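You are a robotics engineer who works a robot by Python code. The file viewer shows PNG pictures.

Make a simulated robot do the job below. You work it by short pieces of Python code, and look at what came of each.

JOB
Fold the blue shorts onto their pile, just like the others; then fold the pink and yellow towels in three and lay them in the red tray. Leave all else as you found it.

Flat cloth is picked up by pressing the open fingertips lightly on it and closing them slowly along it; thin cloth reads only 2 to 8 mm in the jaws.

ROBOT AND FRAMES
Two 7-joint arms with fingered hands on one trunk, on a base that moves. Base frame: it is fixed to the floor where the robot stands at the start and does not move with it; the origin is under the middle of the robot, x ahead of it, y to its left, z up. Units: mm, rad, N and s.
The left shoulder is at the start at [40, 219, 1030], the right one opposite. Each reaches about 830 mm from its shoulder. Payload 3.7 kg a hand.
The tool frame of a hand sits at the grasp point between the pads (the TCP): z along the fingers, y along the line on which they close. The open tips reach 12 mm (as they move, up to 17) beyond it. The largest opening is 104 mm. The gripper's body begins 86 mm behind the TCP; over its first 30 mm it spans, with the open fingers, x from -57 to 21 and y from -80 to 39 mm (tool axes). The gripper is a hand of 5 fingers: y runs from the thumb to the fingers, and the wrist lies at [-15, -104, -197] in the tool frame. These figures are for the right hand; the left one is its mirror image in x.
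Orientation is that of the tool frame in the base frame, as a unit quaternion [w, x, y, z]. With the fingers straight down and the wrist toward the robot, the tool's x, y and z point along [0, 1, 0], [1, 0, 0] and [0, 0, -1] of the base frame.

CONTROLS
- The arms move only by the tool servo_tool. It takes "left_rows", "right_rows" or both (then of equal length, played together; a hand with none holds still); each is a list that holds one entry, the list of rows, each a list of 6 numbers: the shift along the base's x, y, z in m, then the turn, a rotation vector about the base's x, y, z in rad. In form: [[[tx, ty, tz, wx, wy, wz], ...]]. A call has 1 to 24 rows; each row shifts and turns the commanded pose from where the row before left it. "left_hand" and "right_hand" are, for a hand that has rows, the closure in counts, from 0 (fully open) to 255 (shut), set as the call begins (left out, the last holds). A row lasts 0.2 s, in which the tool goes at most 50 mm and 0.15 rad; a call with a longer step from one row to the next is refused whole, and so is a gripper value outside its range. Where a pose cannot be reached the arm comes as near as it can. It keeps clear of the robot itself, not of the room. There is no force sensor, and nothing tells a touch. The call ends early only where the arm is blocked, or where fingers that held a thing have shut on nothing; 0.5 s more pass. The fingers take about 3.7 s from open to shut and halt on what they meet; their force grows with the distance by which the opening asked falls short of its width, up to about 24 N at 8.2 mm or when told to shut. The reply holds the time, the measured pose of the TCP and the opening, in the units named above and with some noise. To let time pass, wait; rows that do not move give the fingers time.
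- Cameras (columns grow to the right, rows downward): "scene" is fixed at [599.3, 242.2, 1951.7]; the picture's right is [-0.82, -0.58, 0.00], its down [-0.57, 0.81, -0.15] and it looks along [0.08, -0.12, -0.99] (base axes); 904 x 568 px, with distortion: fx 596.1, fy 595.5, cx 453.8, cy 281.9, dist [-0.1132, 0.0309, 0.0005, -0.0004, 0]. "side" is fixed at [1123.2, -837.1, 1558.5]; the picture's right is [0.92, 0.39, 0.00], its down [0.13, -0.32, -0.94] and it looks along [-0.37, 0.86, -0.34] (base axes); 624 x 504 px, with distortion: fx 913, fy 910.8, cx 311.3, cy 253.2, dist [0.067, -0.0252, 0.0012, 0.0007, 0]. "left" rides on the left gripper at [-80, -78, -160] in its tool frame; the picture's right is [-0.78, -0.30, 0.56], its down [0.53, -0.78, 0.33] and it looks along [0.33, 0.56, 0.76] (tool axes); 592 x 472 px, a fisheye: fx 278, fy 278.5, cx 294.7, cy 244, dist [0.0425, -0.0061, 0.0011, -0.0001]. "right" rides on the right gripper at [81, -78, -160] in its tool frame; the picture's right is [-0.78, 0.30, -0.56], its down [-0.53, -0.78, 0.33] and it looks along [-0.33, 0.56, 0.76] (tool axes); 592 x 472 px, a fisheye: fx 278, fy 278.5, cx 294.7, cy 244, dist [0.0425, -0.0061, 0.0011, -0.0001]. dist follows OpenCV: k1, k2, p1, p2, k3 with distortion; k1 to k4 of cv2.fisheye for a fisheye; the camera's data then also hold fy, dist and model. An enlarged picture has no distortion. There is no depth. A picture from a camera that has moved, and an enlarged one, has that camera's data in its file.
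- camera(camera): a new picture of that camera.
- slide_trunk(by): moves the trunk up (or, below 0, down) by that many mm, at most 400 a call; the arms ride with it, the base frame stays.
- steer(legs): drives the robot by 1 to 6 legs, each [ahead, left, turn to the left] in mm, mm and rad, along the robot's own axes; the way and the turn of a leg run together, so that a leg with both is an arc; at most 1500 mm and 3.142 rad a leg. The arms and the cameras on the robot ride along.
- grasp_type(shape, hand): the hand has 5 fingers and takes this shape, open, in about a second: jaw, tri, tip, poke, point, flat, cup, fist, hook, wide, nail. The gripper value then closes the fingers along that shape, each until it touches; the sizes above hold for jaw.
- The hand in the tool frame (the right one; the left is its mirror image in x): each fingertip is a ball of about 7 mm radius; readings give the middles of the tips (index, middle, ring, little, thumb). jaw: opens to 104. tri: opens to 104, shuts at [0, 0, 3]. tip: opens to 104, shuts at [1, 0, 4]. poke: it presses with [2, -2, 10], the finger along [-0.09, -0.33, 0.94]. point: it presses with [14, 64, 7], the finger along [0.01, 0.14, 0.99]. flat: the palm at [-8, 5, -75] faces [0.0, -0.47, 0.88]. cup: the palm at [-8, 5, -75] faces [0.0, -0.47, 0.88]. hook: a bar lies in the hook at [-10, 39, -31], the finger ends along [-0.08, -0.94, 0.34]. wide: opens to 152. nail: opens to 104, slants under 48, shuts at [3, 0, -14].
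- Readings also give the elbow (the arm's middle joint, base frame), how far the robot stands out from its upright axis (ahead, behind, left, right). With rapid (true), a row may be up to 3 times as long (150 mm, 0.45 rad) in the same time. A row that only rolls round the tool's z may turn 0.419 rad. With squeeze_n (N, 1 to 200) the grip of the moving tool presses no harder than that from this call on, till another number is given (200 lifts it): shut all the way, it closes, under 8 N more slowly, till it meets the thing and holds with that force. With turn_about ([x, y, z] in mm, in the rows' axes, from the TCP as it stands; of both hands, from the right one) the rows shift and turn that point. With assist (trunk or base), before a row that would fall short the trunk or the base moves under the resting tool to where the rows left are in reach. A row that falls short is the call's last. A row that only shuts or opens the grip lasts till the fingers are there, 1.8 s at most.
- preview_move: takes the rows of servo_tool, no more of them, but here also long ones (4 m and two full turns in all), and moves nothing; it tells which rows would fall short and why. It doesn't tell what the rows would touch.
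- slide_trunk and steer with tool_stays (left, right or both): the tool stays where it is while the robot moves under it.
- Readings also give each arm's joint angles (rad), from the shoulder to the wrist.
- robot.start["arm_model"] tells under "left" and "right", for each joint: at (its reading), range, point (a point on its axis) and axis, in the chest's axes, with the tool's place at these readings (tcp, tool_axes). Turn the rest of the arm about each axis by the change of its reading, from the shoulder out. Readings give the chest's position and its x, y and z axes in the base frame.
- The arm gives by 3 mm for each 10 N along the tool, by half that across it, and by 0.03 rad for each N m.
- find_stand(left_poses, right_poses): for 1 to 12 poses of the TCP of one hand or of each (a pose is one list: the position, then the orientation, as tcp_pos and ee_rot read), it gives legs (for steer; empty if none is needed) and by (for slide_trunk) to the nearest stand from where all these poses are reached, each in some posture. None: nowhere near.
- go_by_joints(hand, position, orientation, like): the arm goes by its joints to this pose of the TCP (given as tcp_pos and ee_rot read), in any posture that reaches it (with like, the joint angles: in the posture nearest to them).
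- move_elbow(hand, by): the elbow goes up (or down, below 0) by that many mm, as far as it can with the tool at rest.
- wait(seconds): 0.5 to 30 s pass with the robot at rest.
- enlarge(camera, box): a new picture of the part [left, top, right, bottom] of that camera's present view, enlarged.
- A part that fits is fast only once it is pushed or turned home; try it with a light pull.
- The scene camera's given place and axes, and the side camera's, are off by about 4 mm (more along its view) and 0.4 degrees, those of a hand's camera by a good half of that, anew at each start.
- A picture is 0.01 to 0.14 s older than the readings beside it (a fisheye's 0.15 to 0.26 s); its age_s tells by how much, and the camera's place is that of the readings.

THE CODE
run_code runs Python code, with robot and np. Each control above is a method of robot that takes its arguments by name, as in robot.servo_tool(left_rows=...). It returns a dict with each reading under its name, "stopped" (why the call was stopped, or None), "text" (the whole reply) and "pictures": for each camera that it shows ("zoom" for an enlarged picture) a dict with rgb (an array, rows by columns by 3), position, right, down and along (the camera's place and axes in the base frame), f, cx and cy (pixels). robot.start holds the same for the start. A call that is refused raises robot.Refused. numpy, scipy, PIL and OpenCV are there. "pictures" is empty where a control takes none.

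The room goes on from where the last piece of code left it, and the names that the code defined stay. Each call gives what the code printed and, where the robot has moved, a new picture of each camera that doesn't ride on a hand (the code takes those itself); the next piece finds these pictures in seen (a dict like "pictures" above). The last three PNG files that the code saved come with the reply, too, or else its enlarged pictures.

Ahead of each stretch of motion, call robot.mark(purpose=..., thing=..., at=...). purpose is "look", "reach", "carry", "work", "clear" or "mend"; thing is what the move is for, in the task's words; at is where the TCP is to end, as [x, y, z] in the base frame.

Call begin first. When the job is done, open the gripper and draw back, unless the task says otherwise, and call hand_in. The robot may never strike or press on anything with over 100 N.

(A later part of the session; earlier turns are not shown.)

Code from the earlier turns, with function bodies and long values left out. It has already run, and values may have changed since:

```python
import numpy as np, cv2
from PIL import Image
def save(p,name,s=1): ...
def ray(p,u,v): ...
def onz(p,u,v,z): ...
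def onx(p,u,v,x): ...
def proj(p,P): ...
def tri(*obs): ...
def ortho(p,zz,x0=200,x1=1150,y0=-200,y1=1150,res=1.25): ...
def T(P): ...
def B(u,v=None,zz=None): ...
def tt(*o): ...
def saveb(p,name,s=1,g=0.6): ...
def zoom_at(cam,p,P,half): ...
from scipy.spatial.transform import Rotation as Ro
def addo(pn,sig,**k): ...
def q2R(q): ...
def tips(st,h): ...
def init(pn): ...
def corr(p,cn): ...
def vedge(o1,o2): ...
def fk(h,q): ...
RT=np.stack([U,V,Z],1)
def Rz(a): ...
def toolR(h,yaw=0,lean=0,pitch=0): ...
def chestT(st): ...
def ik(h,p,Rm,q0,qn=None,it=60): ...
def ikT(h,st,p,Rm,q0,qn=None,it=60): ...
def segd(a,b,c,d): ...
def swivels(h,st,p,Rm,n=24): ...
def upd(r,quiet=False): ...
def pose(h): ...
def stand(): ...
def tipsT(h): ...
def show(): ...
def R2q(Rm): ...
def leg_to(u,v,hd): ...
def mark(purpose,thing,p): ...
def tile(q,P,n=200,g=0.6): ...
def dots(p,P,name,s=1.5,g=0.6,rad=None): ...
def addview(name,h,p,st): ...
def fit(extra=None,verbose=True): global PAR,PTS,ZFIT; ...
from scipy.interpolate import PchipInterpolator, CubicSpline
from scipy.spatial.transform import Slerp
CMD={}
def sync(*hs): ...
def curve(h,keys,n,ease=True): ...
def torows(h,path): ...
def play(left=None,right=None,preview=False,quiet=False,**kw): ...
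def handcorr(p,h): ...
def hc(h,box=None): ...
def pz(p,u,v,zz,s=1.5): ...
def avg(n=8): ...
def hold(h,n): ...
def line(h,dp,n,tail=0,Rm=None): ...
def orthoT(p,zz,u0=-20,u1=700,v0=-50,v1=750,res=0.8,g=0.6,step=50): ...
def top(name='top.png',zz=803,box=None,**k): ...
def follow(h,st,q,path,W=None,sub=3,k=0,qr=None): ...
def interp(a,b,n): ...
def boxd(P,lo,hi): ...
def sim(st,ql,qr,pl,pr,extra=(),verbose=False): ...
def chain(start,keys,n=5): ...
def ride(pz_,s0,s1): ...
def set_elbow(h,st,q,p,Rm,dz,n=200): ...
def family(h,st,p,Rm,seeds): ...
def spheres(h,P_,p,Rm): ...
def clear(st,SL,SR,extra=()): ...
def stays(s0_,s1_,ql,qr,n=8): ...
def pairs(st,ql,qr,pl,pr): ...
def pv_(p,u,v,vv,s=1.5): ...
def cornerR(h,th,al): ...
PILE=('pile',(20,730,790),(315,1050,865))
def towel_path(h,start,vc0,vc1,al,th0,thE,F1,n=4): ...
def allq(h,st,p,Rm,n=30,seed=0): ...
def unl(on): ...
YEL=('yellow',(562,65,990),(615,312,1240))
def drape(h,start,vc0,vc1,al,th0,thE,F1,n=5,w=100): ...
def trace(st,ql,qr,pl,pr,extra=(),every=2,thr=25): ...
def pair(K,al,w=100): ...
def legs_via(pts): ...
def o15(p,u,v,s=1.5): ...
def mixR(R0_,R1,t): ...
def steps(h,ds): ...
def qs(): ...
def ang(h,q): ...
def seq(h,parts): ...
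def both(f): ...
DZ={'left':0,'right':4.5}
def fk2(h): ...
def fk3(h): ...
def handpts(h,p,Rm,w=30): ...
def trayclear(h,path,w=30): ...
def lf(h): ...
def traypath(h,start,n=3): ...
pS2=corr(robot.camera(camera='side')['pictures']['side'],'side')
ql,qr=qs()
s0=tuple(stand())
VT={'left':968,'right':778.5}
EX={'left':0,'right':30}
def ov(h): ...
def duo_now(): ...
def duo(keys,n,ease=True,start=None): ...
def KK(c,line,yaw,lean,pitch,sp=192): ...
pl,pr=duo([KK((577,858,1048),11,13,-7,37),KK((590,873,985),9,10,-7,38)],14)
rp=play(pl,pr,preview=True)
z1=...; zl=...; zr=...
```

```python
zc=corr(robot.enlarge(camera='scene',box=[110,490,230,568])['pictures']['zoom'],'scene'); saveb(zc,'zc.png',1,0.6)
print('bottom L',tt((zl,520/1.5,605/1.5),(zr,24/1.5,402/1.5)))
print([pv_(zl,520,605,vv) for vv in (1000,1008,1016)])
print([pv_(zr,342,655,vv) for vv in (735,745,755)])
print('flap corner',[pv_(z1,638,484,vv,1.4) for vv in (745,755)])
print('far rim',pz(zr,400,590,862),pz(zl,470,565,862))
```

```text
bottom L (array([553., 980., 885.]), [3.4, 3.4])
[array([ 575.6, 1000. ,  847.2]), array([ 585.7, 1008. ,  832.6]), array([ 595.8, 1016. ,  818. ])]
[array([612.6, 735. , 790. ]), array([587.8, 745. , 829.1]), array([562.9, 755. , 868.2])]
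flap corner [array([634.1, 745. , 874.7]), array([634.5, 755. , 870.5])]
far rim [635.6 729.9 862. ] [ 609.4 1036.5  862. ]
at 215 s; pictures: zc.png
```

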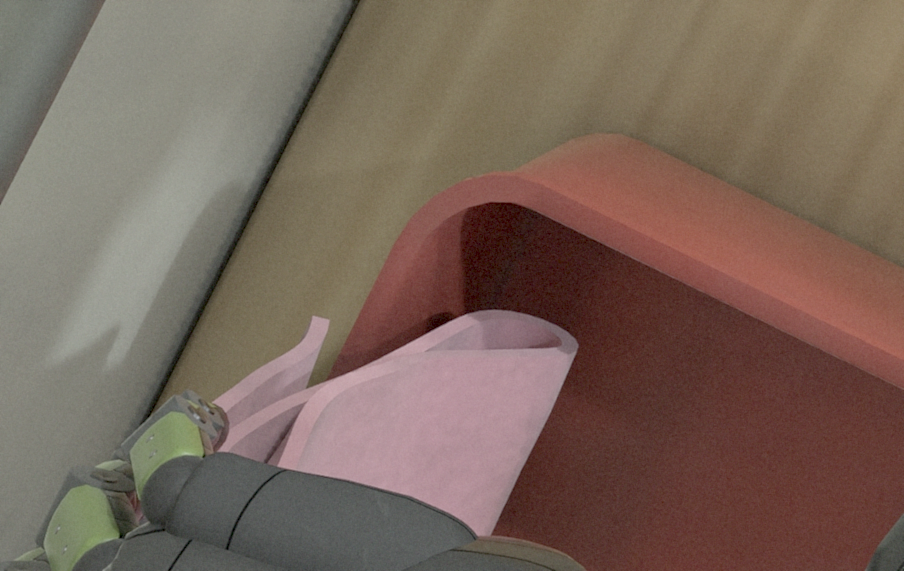

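```python
ql,qr=qs(); s0=tuple(stand())
pl,pr=duo([KK((586,873,958),9,10,-7,38),KK((552,873,943),4,10,-7,34),KK((512,873,910),1,10,-6,26)],11)
print(sim(s0,ql,qr,pl,pr,extra=[PILE,YEL])[2:],trayclear('left',pl,0),trayclear('right',pr,0))
rp=play(pl,pr,preview=True)
if 'every row is in reach' in rp['text']:
    r=play(pl,pr)
    zl=hc('left'); zr=hc('right')
    saveb(zr,'zr.png',1.5,0.6)
    zc=corr(robot.enlarge(camera='scene',box=[130,490,250,568])['pictures']['zoom'],'scene'); saveb(zc,'zc.png',1,0.6)
    z1=corr(robot.enlarge(camera='side',box=[380,200,540,360])['pictures']['zoom'],'side'); saveb(z1,'z1.png',1.4,0.6)
```

```text
({'door': 46, 'wall': 39, 'table': 174, 'rail': 130, 'arms': 21, 'chest': 149, 'pile': 122, 'yellow': 188, 'err': 0, 'liml': 71, 'limr': 45}, (array([  46.,  974., 1120.]), array([ 333.,  428., 1120.]))) 56 58
every row is in reach
left fingertips at the last pose, as now bent (base frame): [[707.0, 974.0, 908.0], [704.0, 986.0, 906.0], [692.0, 1005.0, 906.0], [684.0, 1020.0, 918.0], [691.0, 974.0, 901.0]]
right fingertips at the last pose, as now bent (base frame): [[746.0, 801.0, 913.0], [751.0, 785.0, 912.0], [752.0, 767.0, 911.0], [755.0, 749.0, 922.0], [731.0, 790.0, 907.0]]
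t 217.7 stand [ -81.9  493.    22.8 1134.6]
  left tcp [509.2 968.5 909.9] w 0.0 elbow [  40.  973. 1120.] q [ 1.53  0.65 -1.83  1.13  1.03 -0.24  0.8 ]
  right tcp [512.9 776.  914.1] w 0.0 elbow [ 328.  423. 1118.] q [ 1.53  0.07 -1.82  1.27  0.45 -1.24  1.81]
    left off cmd [-1.2 -0.4 -0.1] [-0.3  0.  -0.1]
    right off cmd [-0.8 -1.  -0.4] [ 0.   0.  -0.1]
at 218 s; pictures: scene, side, zr.png, zc.png, z1.png
```

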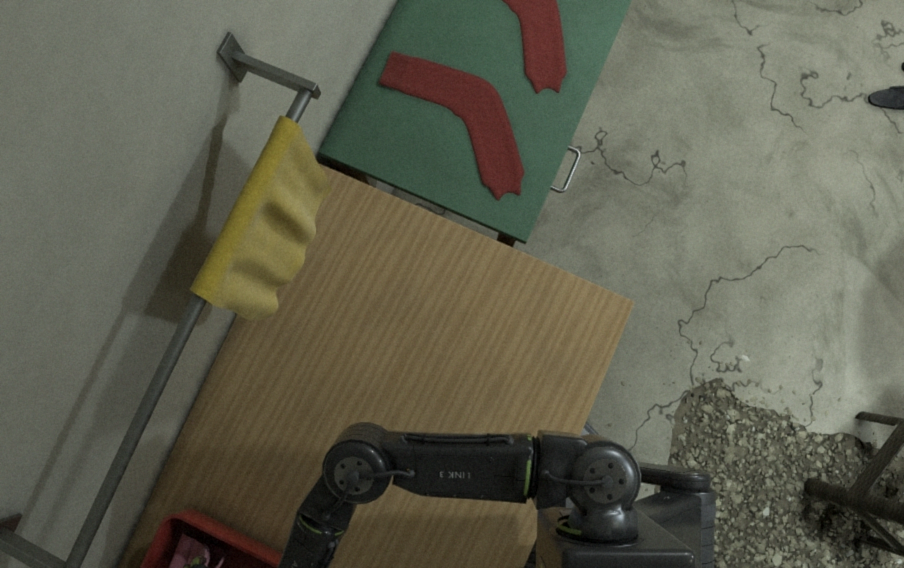

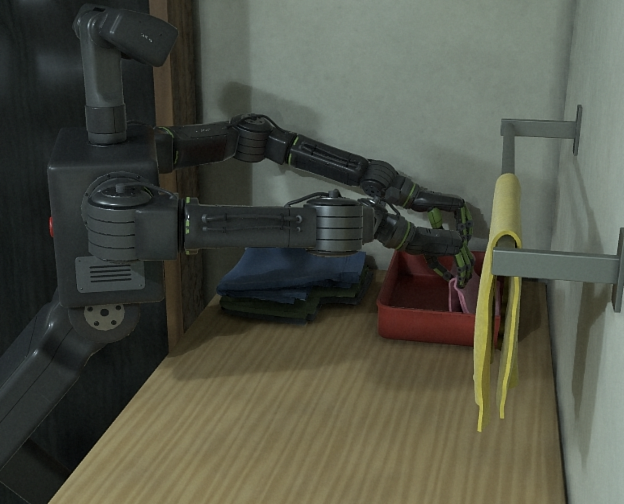

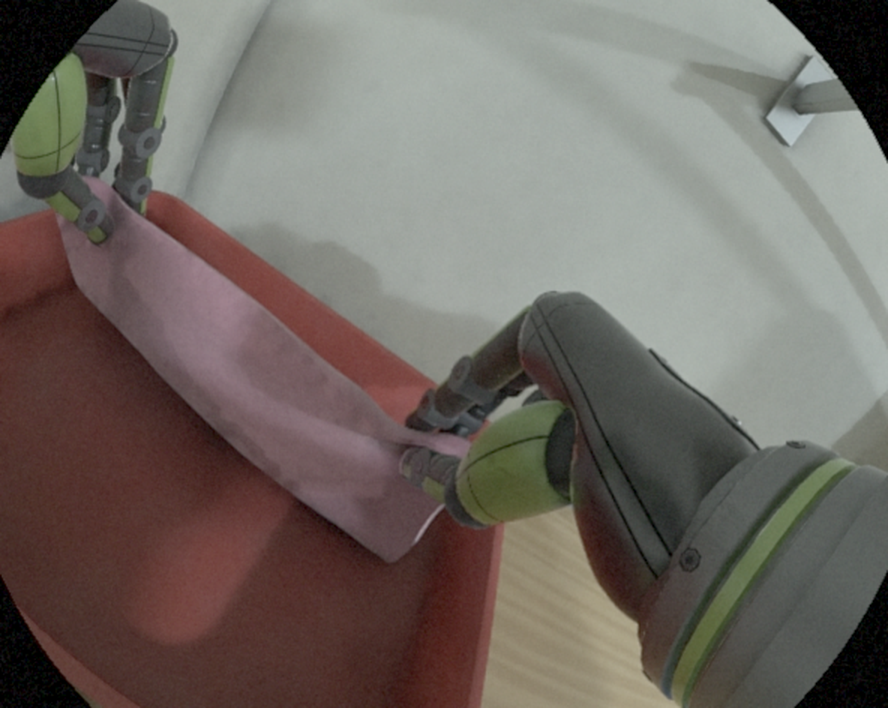

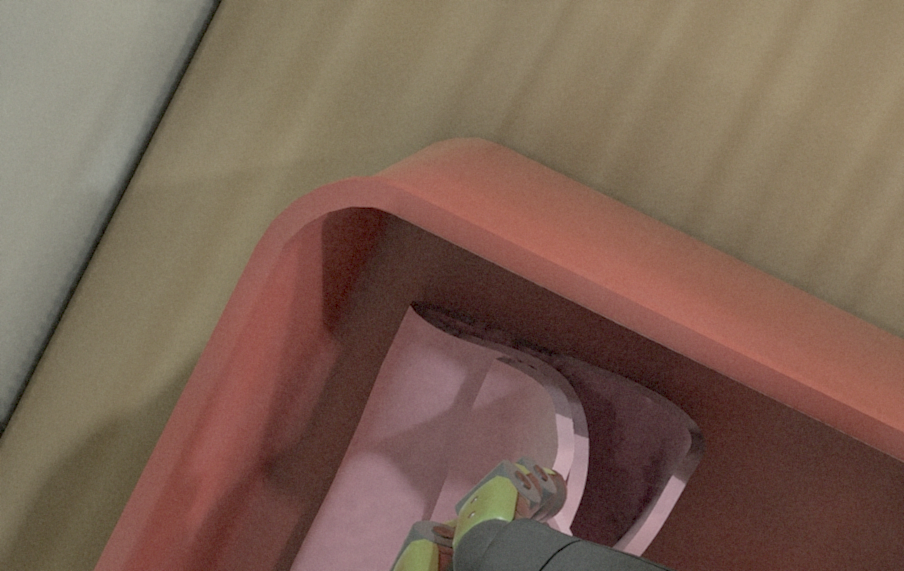

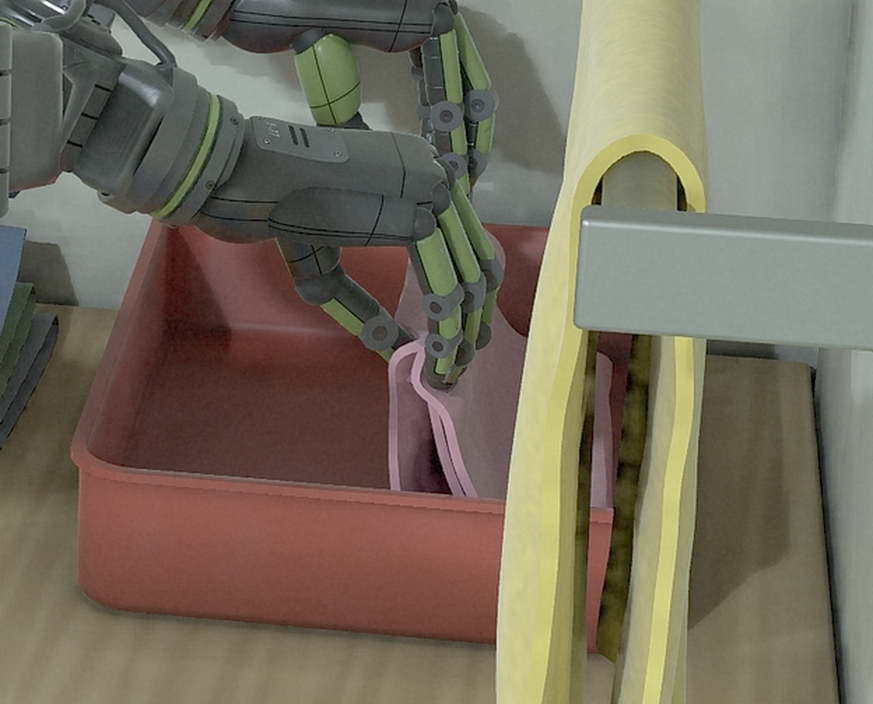

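```python
ql,qr=qs(); s0=tuple(stand())
print(pz(zc,413,305,815,1),pz(zc,300,555,815,1),pz(zc,497,358,818,1))
pl,pr=duo([KK((476,873,866),0,10,-5,14),KK((448,873,830),0,10,-5,3)],9)
print(sim(s0,ql,qr,pl,pr,extra=[PILE,YEL])[2:],trayclear('left',pl,0),trayclear('right',pr,0)); trace(s0,ql,qr,pl,pr,extra=[PILE],every=3)
rp=play(pl,pr,preview=True)
if 'every row is in reach' in rp['text']:
    r=play(pl,pr)
    zl=hc('left'); zr=hc('right')
    saveb(zr,'zr.png',1.5,0.6); saveb(zl,'zl.png',1.5,0.6)
    zc=corr(robot.enlarge(camera='scene',box=[150,490,270,568])['pictures']['zoom'],'scene'); saveb(zc,'zc.png',1,0.6)
```

```text
[599.7 749.9 815. ] [596.8 821.  815. ] [570.8 751.3 818. ]
({'door': 46, 'wall': 39, 'table': 136, 'rail': 195, 'arms': 17, 'chest': 144, 'pile': 81, 'yellow': 191, 'err': 0, 'liml': 57, 'limr': 42}, (array([  55.,  968., 1122.]), array([ 324.,  439., 1086.]))) 13 17
[492. 969. 886.] [ 1.58  0.64 -1.95  1.14  1.25 -0.27  0.67] [  47.  974. 1130.] | [ 1.5   0.05 -1.8   1.27  0.54 -1.26  1.77] [ 331.  430. 1109.] 0 {}
[466. 969. 853.] [ 1.58  0.63 -1.99  1.12  1.51 -0.39  0.44] [  50.  971. 1129.] | [ 1.46  0.04 -1.77  1.23  0.68 -1.25  1.7 ] [ 328.  436. 1097.] 0 {}
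[448. 969. 830.] [ 1.55  0.61 -1.97  1.07  1.64 -0.5   0.31] [  55.  968. 1122.] | [ 1.43  0.02 -1.74  1.19  0.78 -1.24  1.64] [ 324.  439. 1086.] 0 {'table': (17, 21)}
every row is in reach
left fingertips at the last pose, as now bent (base frame): [[645.0, 962.0, 827.0], [640.0, 974.0, 825.0], [629.0, 992.0, 827.0], [625.0, 1009.0, 838.0], [626.0, 961.0, 826.0]]
right fingertips at the last pose, as now bent (base frame): [[681.0, 788.0, 830.0], [685.0, 772.0, 829.0], [686.0, 754.0, 831.0], [693.0, 738.0, 843.0], [665.0, 777.0, 831.0]]
t 220.8 stand [ -81.9  493.    22.8 1132.7]
  left tcp [448.2 968.7 829.6] w 0.0 elbow [  51.  966. 1122.] q [ 1.56  0.61 -1.97  1.06  1.64 -0.51  0.31]
  right tcp [447.6 776.1 834.7] w 0.0 elbow [ 319.  436. 1087.] q [ 1.44  0.02 -1.74  1.19  0.78 -1.24  1.63]
    left off cmd [ 0.2 -0.3 -0.4] [-0.  -0.  -0.1]
    right off cmd [-0.4 -0.9  0.2] [-0.2 -0.2  0.1]
at 221 s; pictures: scene, side, zr.png, zl.png, zc.png
```

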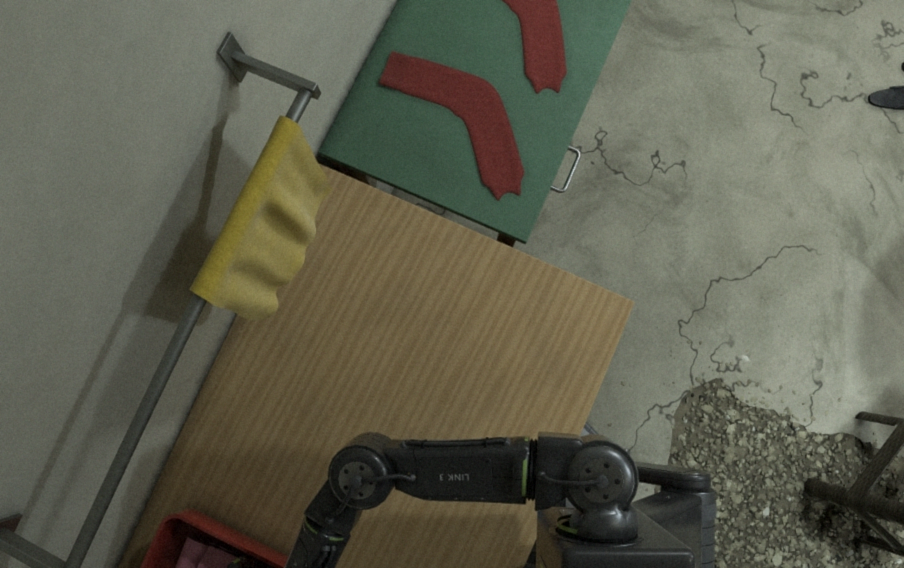

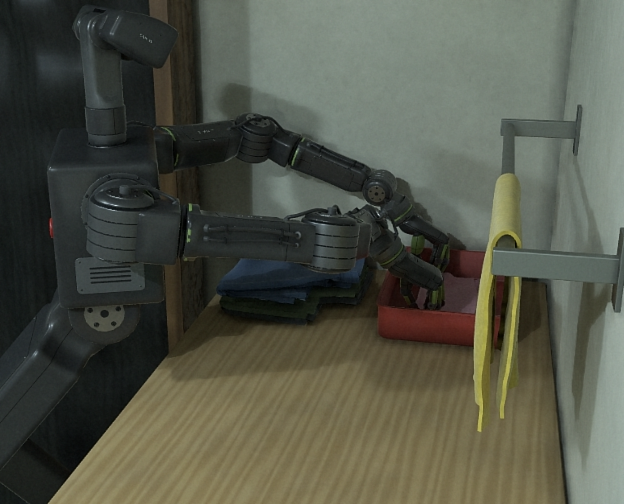

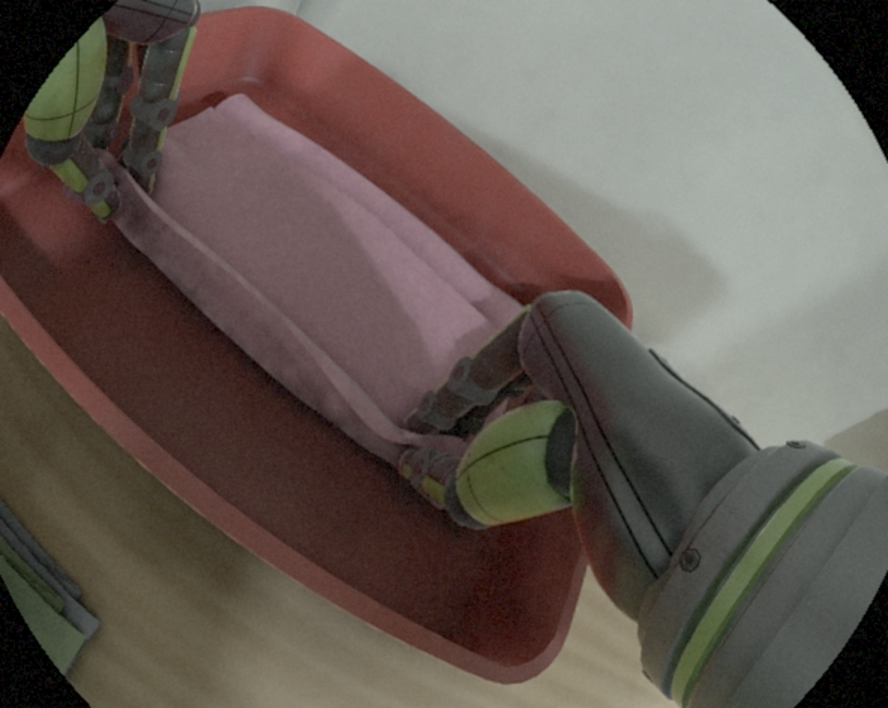

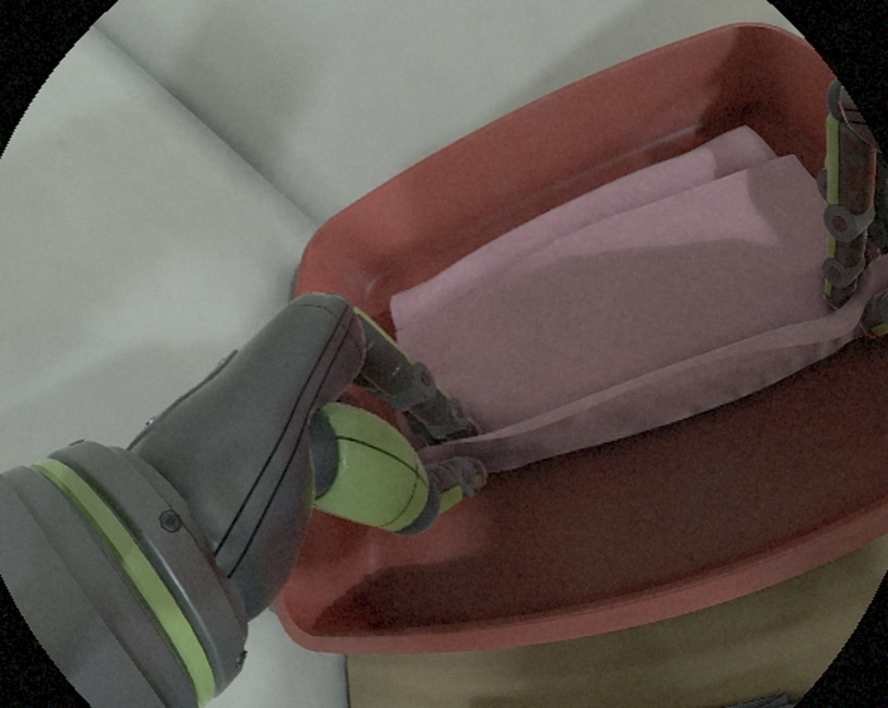

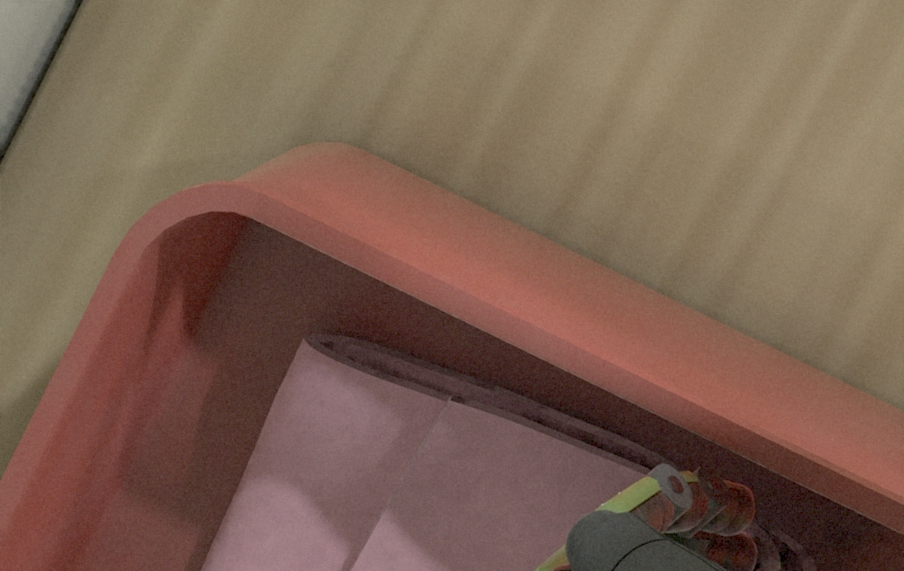

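```python
ql,qr=qs(); s0=tuple(stand())
print(pz(zc,305,342,815,1),pz(zc,451,399,818,1))
pl,pr=duo([KK((430,871,831),0,10,-5,0),KK((426,871,836),0,10,-5,0)],7,ease=False)
st_=(np.array([426,871,836.]),0,192,0,pl[-1][1],pr[-1][1])
a,b=duo([KK((430,871,875),0,10,-6,4),KK((440,865,935),3,13,-7,8)],6,start=st_); pl+=a; pr+=b
print(sim(s0,ql,qr,pl,pr,extra=[PILE,YEL])[2:],trayclear('left',pl,31),trayclear('right',pr,31))
rp=play(pl,pr,preview=True)
```

```text
[587.7 753.7 815. ] [542.9 748.9 818. ]
({'door': 26, 'wall': 23, 'table': 137, 'rail': 180, 'arms': 17, 'chest': 144, 'pile': 64, 'yellow': 176, 'err': 0, 'liml': 56, 'limr': 43}, (array([  14.,  990., 1178.]), array([ 340.,  410., 1140.]))) 10 10
every row is in reach
left fingertips at the last pose, as now bent (base frame): [[634.0, 951.0, 932.0], [629.0, 964.0, 930.0], [618.0, 982.0, 931.0], [612.0, 997.0, 942.0], [615.0, 949.0, 930.0]]
right fingertips at the last pose, as now bent (base frame): [[678.0, 780.0, 936.0], [684.0, 764.0, 935.0], [686.0, 746.0, 935.0], [694.0, 730.0, 946.0], [664.0, 768.0, 935.0]]
at 221 s; pictures: scene, side
```

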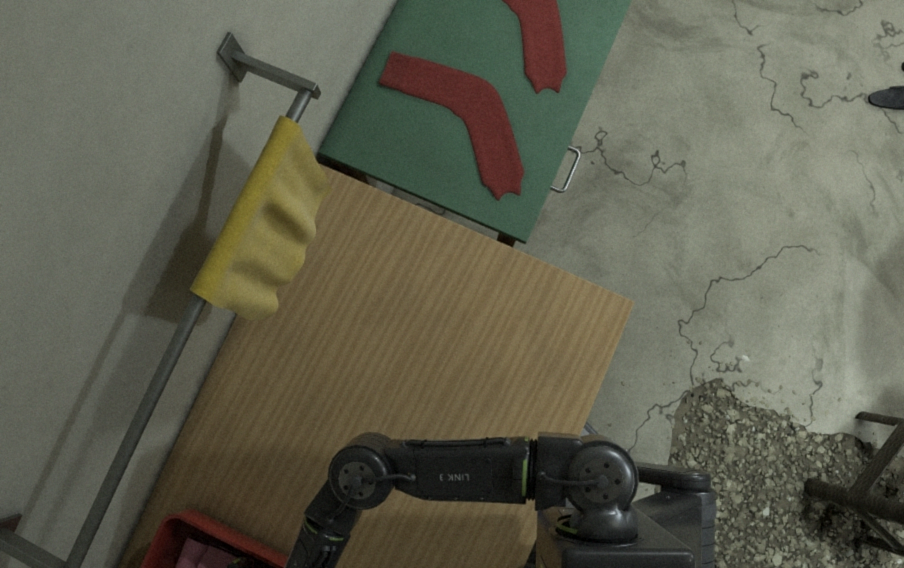

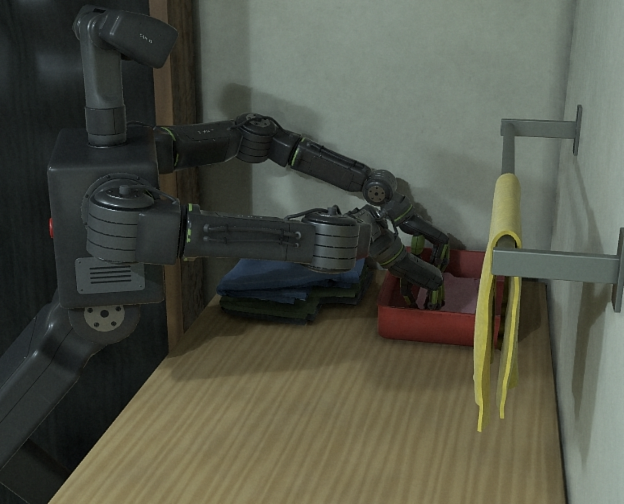

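```python
pl,pr=duo([KK((431,871,831),0,10,-5,0),KK((428,871,836),0,10,-5,0)],7,ease=False)
st_=(np.array([428,871,836.]),0,192,0,pl[-1][1],pr[-1][1])
a,b=duo([KK((436,870,868),0,10,-6,0),KK((462,862,905),2,12,-7,2)],5,start=st_); pl+=a; pr+=b
print(sim(s0,ql,qr,pl,pr,extra=[PILE,YEL])[2:],trayclear('left',pl,31),trayclear('right',pr,31))
mark('clear','pink towel',(462,766,910))
r=play(pl,pr,left_hand=175,right_hand=175)
zl=hc('left'); zr=hc('right')
saveb(zr,'zr.png',1.5,0.6); saveb(zl,'zl.png',1.5,0.6)
zc=corr(robot.enlarge(camera='scene',box=[150,490,270,568])['pictures']['zoom'],'scene'); saveb(zc,'zc.png',1,0.6)
```

```text
({'door': 45, 'wall': 37, 'table': 137, 'rail': 187, 'arms': 17, 'chest': 144, 'pile': 66, 'yellow': 179, 'err': 0, 'liml': 57, 'limr': 43}, (array([  55.,  967., 1157.]), array([ 339.,  414., 1123.]))) 12 12
t 223.9 stand [ -81.9  493.    22.8 1132.6]
  left tcp [458.1 957.7 905.5] w 33.2 elbow [  51.  965. 1159.] q [ 1.69  0.61 -1.95  1.1   1.69 -0.66  0.36]
  right tcp [464.8 764.7 909.8] w 31.2 elbow [ 333.  411. 1126.] q [ 1.56  0.11 -1.65  1.26  0.92 -1.26  1.5 ]
    left off cmd [-0.6 -0.2  0.5] [ 0.1  0.  -0.3]
    right off cmd [-0.5 -1.4  0.3] [-0.4  0.1 -0.1]
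at 224 s; pictures: scene, side, zr.png, zl.png, zc.png
```

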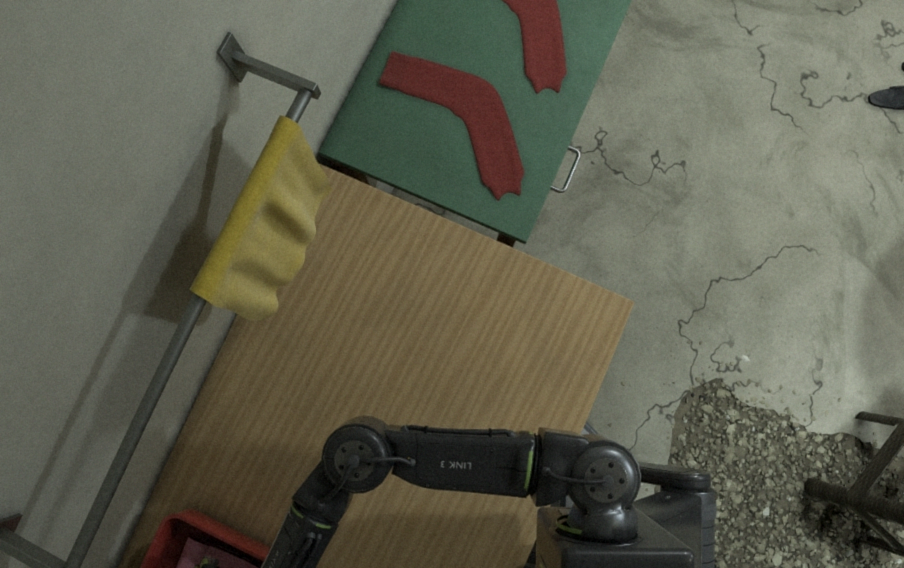

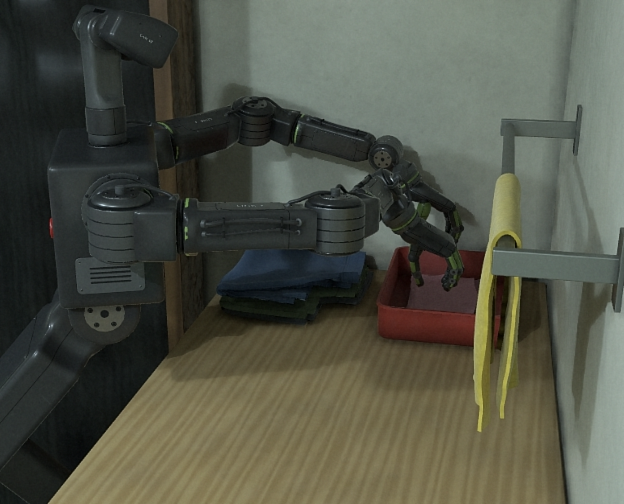

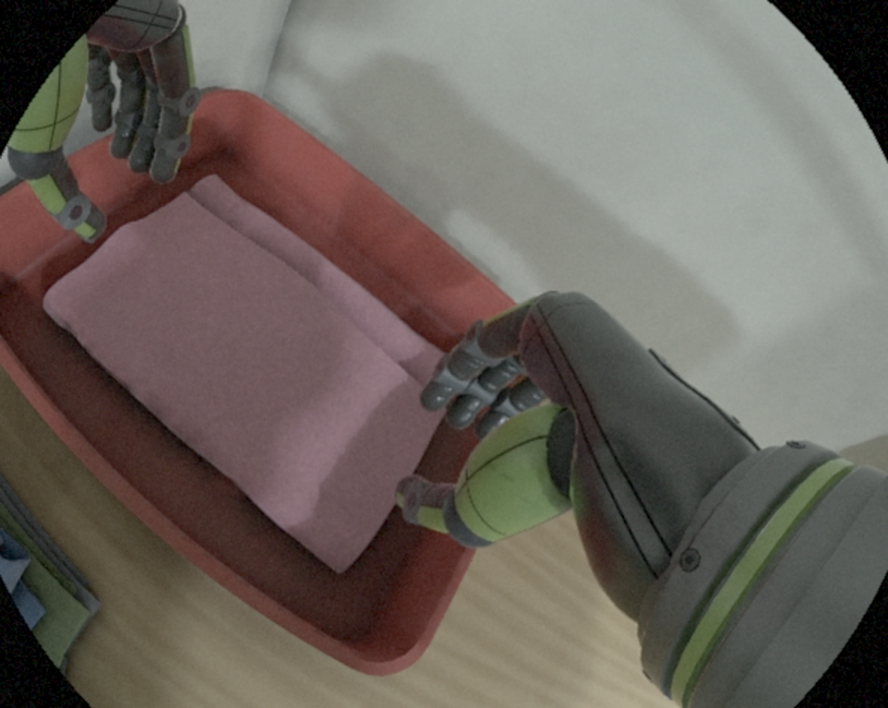

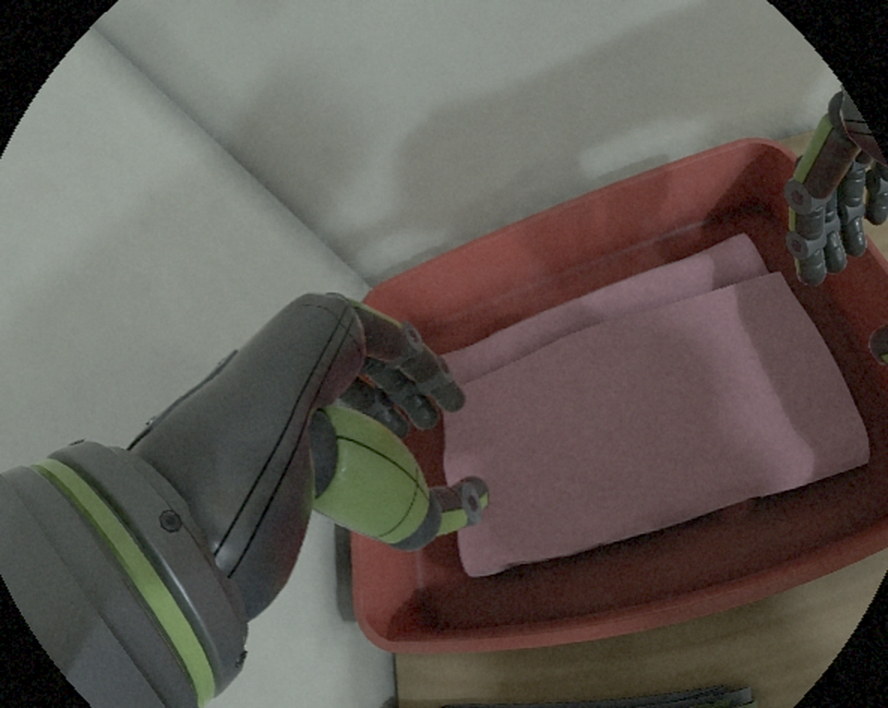

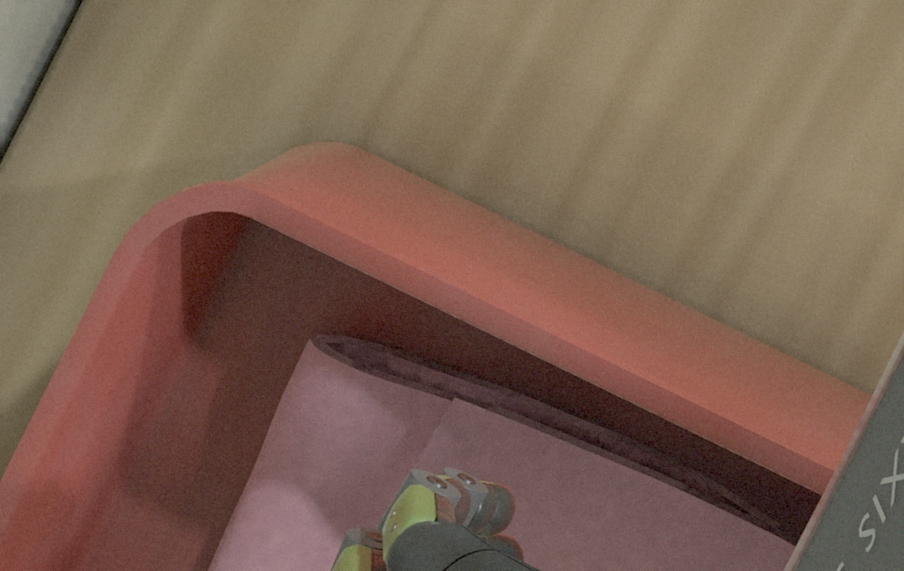

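```python
def ortho_(p,u0,u1,v0,v1,res,zz,name,g=0.55):
    us=np.arange(u1,u0,-res); vs=np.arange(v1,v0,-res); V,U=np.meshgrid(vs,us)
    P=np.stack([U.ravel(),V.ravel(),np.full(U.size,zz)],1); Pb=P@RT.T+B([0,0,0])
    uv=proj(p,Pb).astype(np.float32); im=cv2.remap((255*(p['rgb']/255.)**g).astype(np.uint8),uv[:,0].reshape(U.shape),uv[:,1].reshape(U.shape),cv2.INTER_CUBIC)
    for u in range(int(np.ceil(u0/50)*50),int(u1),50):
        y=int((u1-u)/res); cv2.line(im,(0,y),(im.shape[1],y),(220,220,220),1); cv2.putText(im,str(u),(2,y-2),0,0.45,(255,255,0),1)
    for v in range(int(np.ceil(v0/50)*50),int(v1),50):
        x=int((v1-v)/res); cv2.line(im,(x,0),(x,im.shape[0]),(220,220,220),1); cv2.putText(im,str(v),(x+2,12),0,0.45,(255,255,0),1)
    Image.fromarray(im).save(name)
ortho_(zl,350,640,690,1070,0.5,817,'ol.png'); ortho_(zr,350,640,690,1070,0.5,817,'or.png')
z1=corr(robot.enlarge(camera='side',box=[385,250,495,340])['pictures']['zoom'],'side'); saveb(z1,'z1.png',1.4,0.5)
```

```text
at 224 s; pictures: ol.png, or.png, z1.png
```

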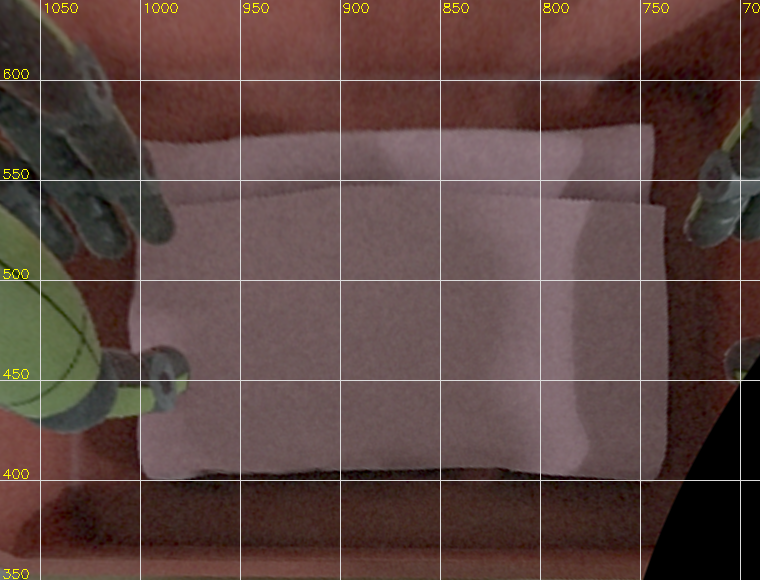

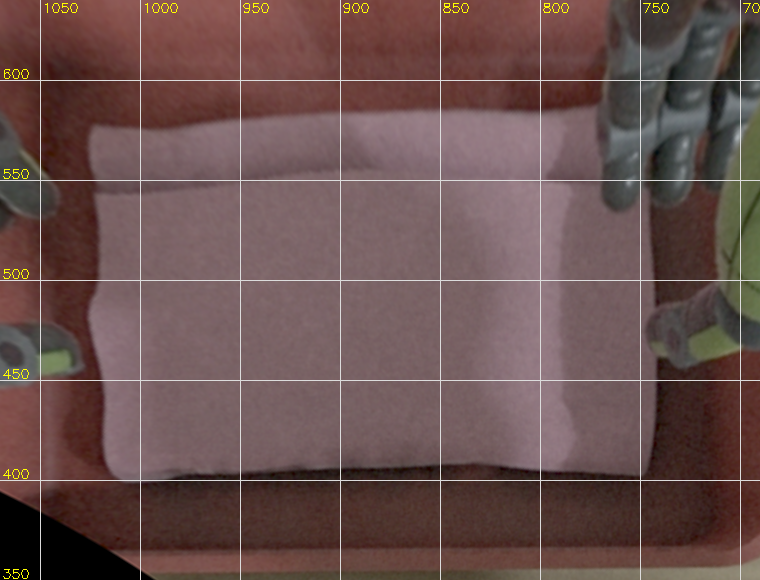

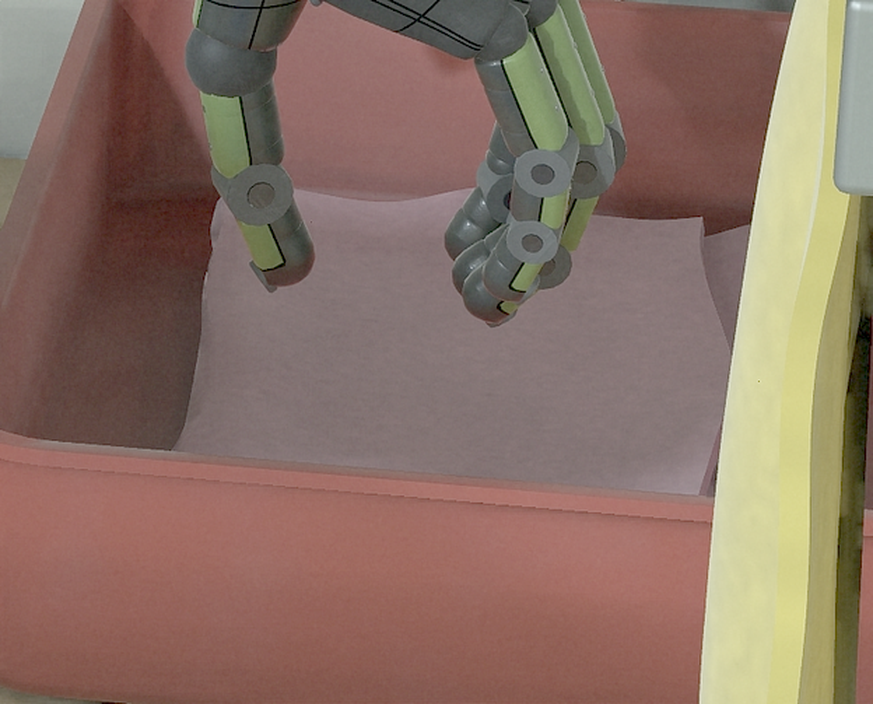

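```python
ql,qr=qs(); s0=tuple(stand())
pl,pr=duo([KK((505,873,865),1,10,-5,10),KK((518,874,826),0,10,-5,12)],9)
st_=(np.array([518,874,826.]),0,192,0,pl[-1][1],pr[-1][1])
a,b=duo([KK((545,874,826),0,10,-5,12)],5,ease=False,start=st_)
print(sim(s0,ql,qr,pl+a,pr+b,extra=[PILE,YEL])[2:],trayclear('left',pl+a,0),trayclear('right',pr+b,0)); trace(s0,ql,qr,pl+a,pr+b,every=7)
rp=play(pl+a,pr+b,preview=True)
```

```text
({'door': 57, 'wall': 44, 'table': 118, 'rail': 188, 'arms': 16, 'chest': 138, 'pile': 94, 'yellow': 182, 'err': 0, 'liml': 30, 'limr': 37}, (array([ 132.,  876., 1064.]), array([ 315.,  454., 1075.]))) 12 16
[513. 970. 844.] [ 1.47  0.46 -1.86  0.79  1.74 -0.43  0.12] [  91.  935. 1098.] | [ 1.44  0.01 -1.77  1.03  0.69 -1.11  1.6 ] [ 323.  443. 1088.] 0 {}
[545. 970. 826.] [ 1.35  0.23 -1.63  0.33  1.93 -0.51 -0.31] [ 132.  876. 1064.] | [ 1.4  -0.03 -1.78  0.85  0.69 -1.    1.53] [ 315.  454. 1075.] 0 {'table': (14, 21)}
every row is in reach
left fingertips at the last pose, as now bent (base frame): [[759.0, 989.0, 827.0], [753.0, 1005.0, 826.0], [747.0, 1021.0, 828.0], [741.0, 1036.0, 839.0], [713.0, 978.0, 818.0]]
right fingertips at the last pose, as now bent (base frame): [[791.0, 813.0, 832.0], [798.0, 797.0, 830.0], [803.0, 782.0, 832.0], [808.0, 765.0, 844.0], [749.0, 790.0, 822.0]]
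at 224 s; pictures: scene, side
```

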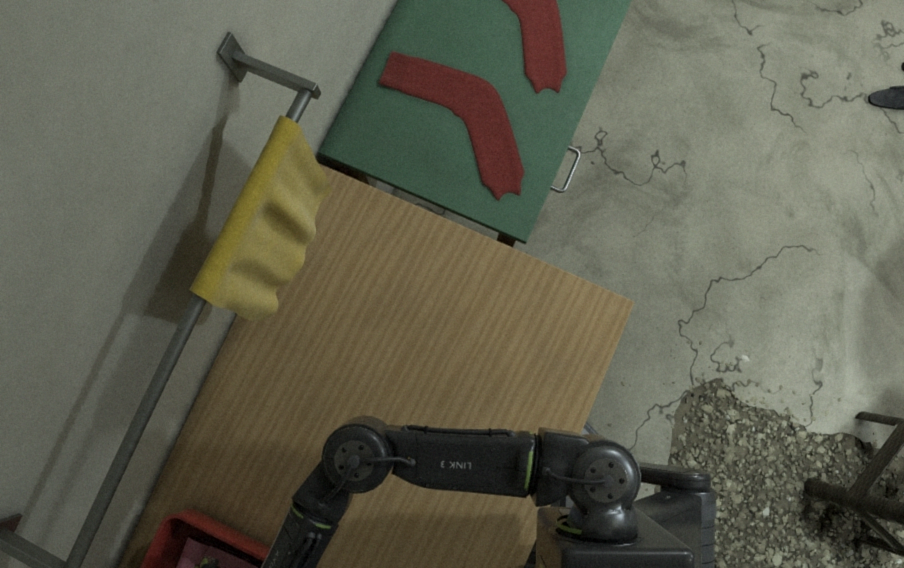

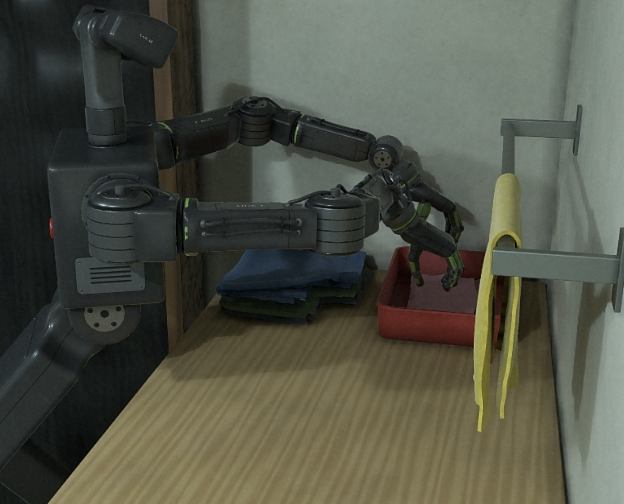

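```python
pl,pr=duo([KK((508,873,865),1,10,-5,16),KK((522,874,827.5),0,10,-5,20)],9)
print(sim(s0,ql,qr,pl,pr,extra=[PILE,YEL])[2:],trayclear('left',pl,10),trayclear('right',pr,10))
mark('work','pink towel',(547,778,832))
r=play(pl,pr,left_hand=245,right_hand=245)
print(tipsT('left').round(1)); print(tipsT('right').round(1))
zl=hc('left'); zr=hc('right')
saveb(zr,'zr.png',1.5,0.6); saveb(zl,'zl.png',1.5,0.6)
zc=corr(robot.enlarge(camera='scene',box=[150,490,270,568])['pictures']['zoom'],'scene'); saveb(zc,'zc.png',1,0.6)
```

```text
({'door': 55, 'wall': 45, 'table': 105, 'rail': 188, 'arms': 16, 'chest': 141, 'pile': 69, 'yellow': 181, 'err': 0, 'liml': 61, 'limr': 40}, (array([  84.,  940., 1086.]), array([ 320.,  443., 1073.]))) 15 18
t 226.7 stand [ -81.9  493.    22.8 1133.3]
  left tcp [522.1 969.4 828. ] w 4.4 elbow [  81.  938. 1087.] q [ 1.43  0.48 -1.93  0.83  1.59 -0.18  0.29]
  right tcp [520.9 777.6 832.6] w 4.0 elbow [ 315.  440. 1075.] q [ 1.4   0.01 -1.84  1.06  0.47 -1.1   1.76]
    left off cmd [ 0.1 -0.6  0.5] [-0.1  0.1 -0.2]
    right off cmd [-1.1 -0.4  0.6] [0.  0.1 0.2]
[[ 532.1  965.4  827.7]
 [ 530.1  981.9  825.9]
 [ 525.8  998.6  828.9]
 [ 521.9 1013.2  839. ]
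 [ 513.5  968.   821.4]]
[[529.5 784.9 832.7]
 [532.7 768.7 830.8]
 [535.9 752.  833.9]
 [536.3 735.9 844.5]
 [512.7 776.4 825.8]]
at 228 s; pictures: scene, side, zr.png, zl.png, zc.png
```

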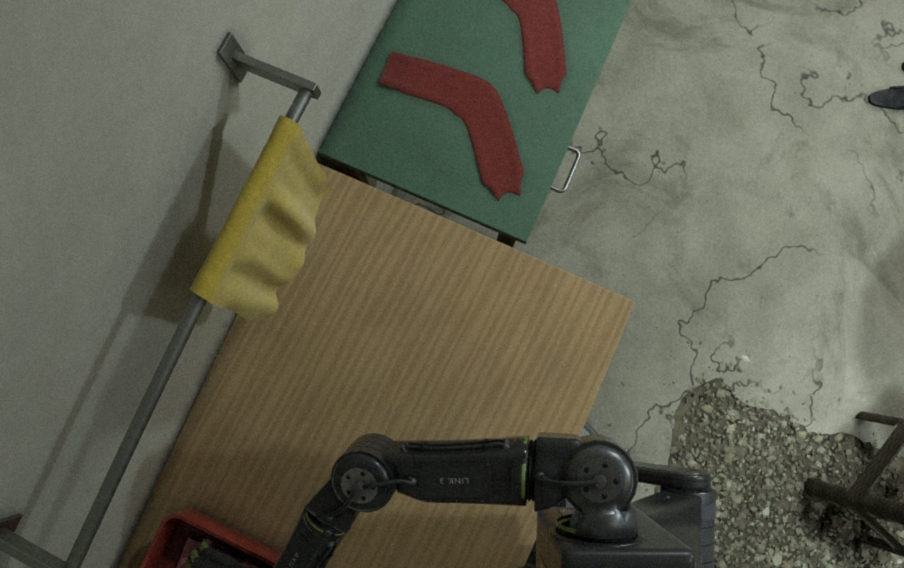

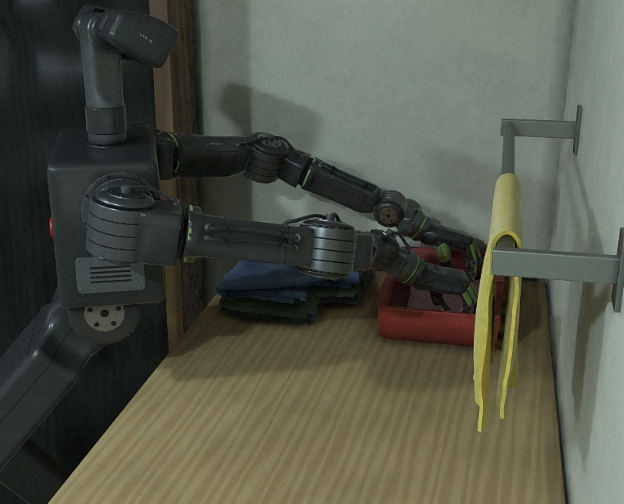

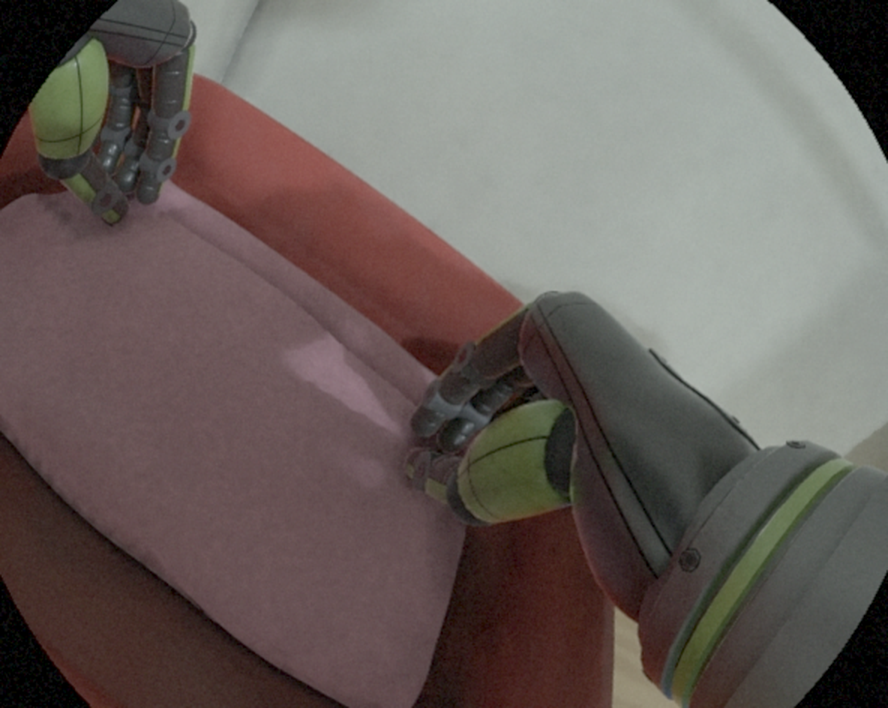

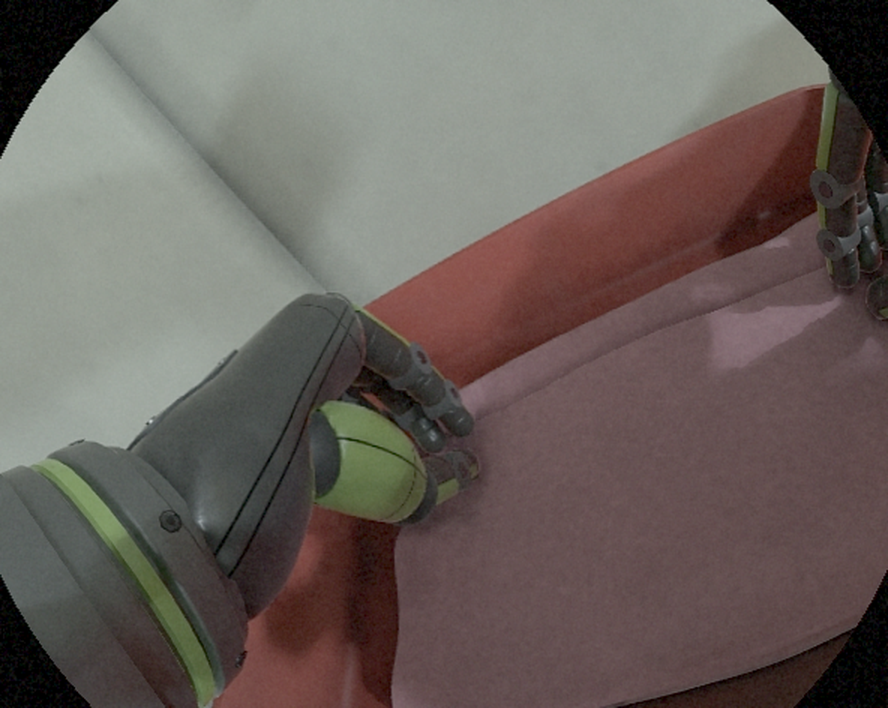

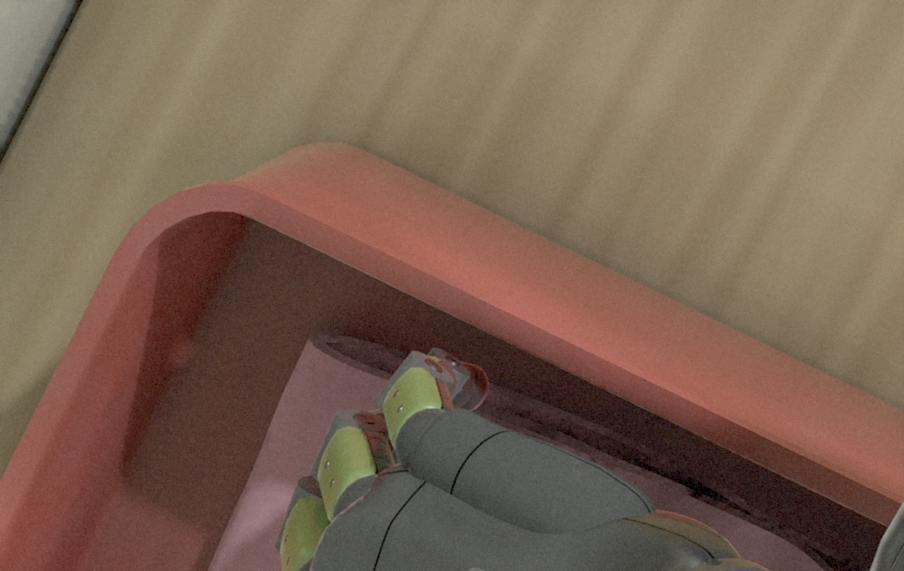

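```python
pl,pr=duo([KK((524,874,826),0,10,-5,20),KK((547,874,826),0,10,-5,20)],5,ease=False)
r=play(pl,pr)
zl=hc('left'); zr=hc('right')
ortho_(zl,350,640,690,1070,0.5,817,'ol.png'); ortho_(zr,350,640,690,1070,0.5,817,'or.png')
zc=corr(robot.enlarge(camera='scene',box=[150,490,270,568])['pictures']['zoom'],'scene'); saveb(zc,'zc.png',1,0.6)
```

```text
t 229.8 stand [ -81.9  493.    22.8 1133.3]
  left tcp [546.7 968.4 826.3] w 4.4 elbow [ 102.  908. 1061.] q [ 1.34  0.36 -1.68  0.59  1.8  -0.28 -0.13]
  right tcp [545.7 778.  831. ] w 3.6 elbow [ 311.  446. 1071.] q [ 1.39 -0.02 -1.83  0.93  0.49 -1.02  1.7 ]
    left off cmd [-0.3 -1.6  0.3] [-0.   0.2 -0.3]
    right off cmd [-1.3 -0.   0.5] [-0.1  0.2  0.2]
at 230 s; pictures: scene, side, ol.png, or.png, zc.png
```

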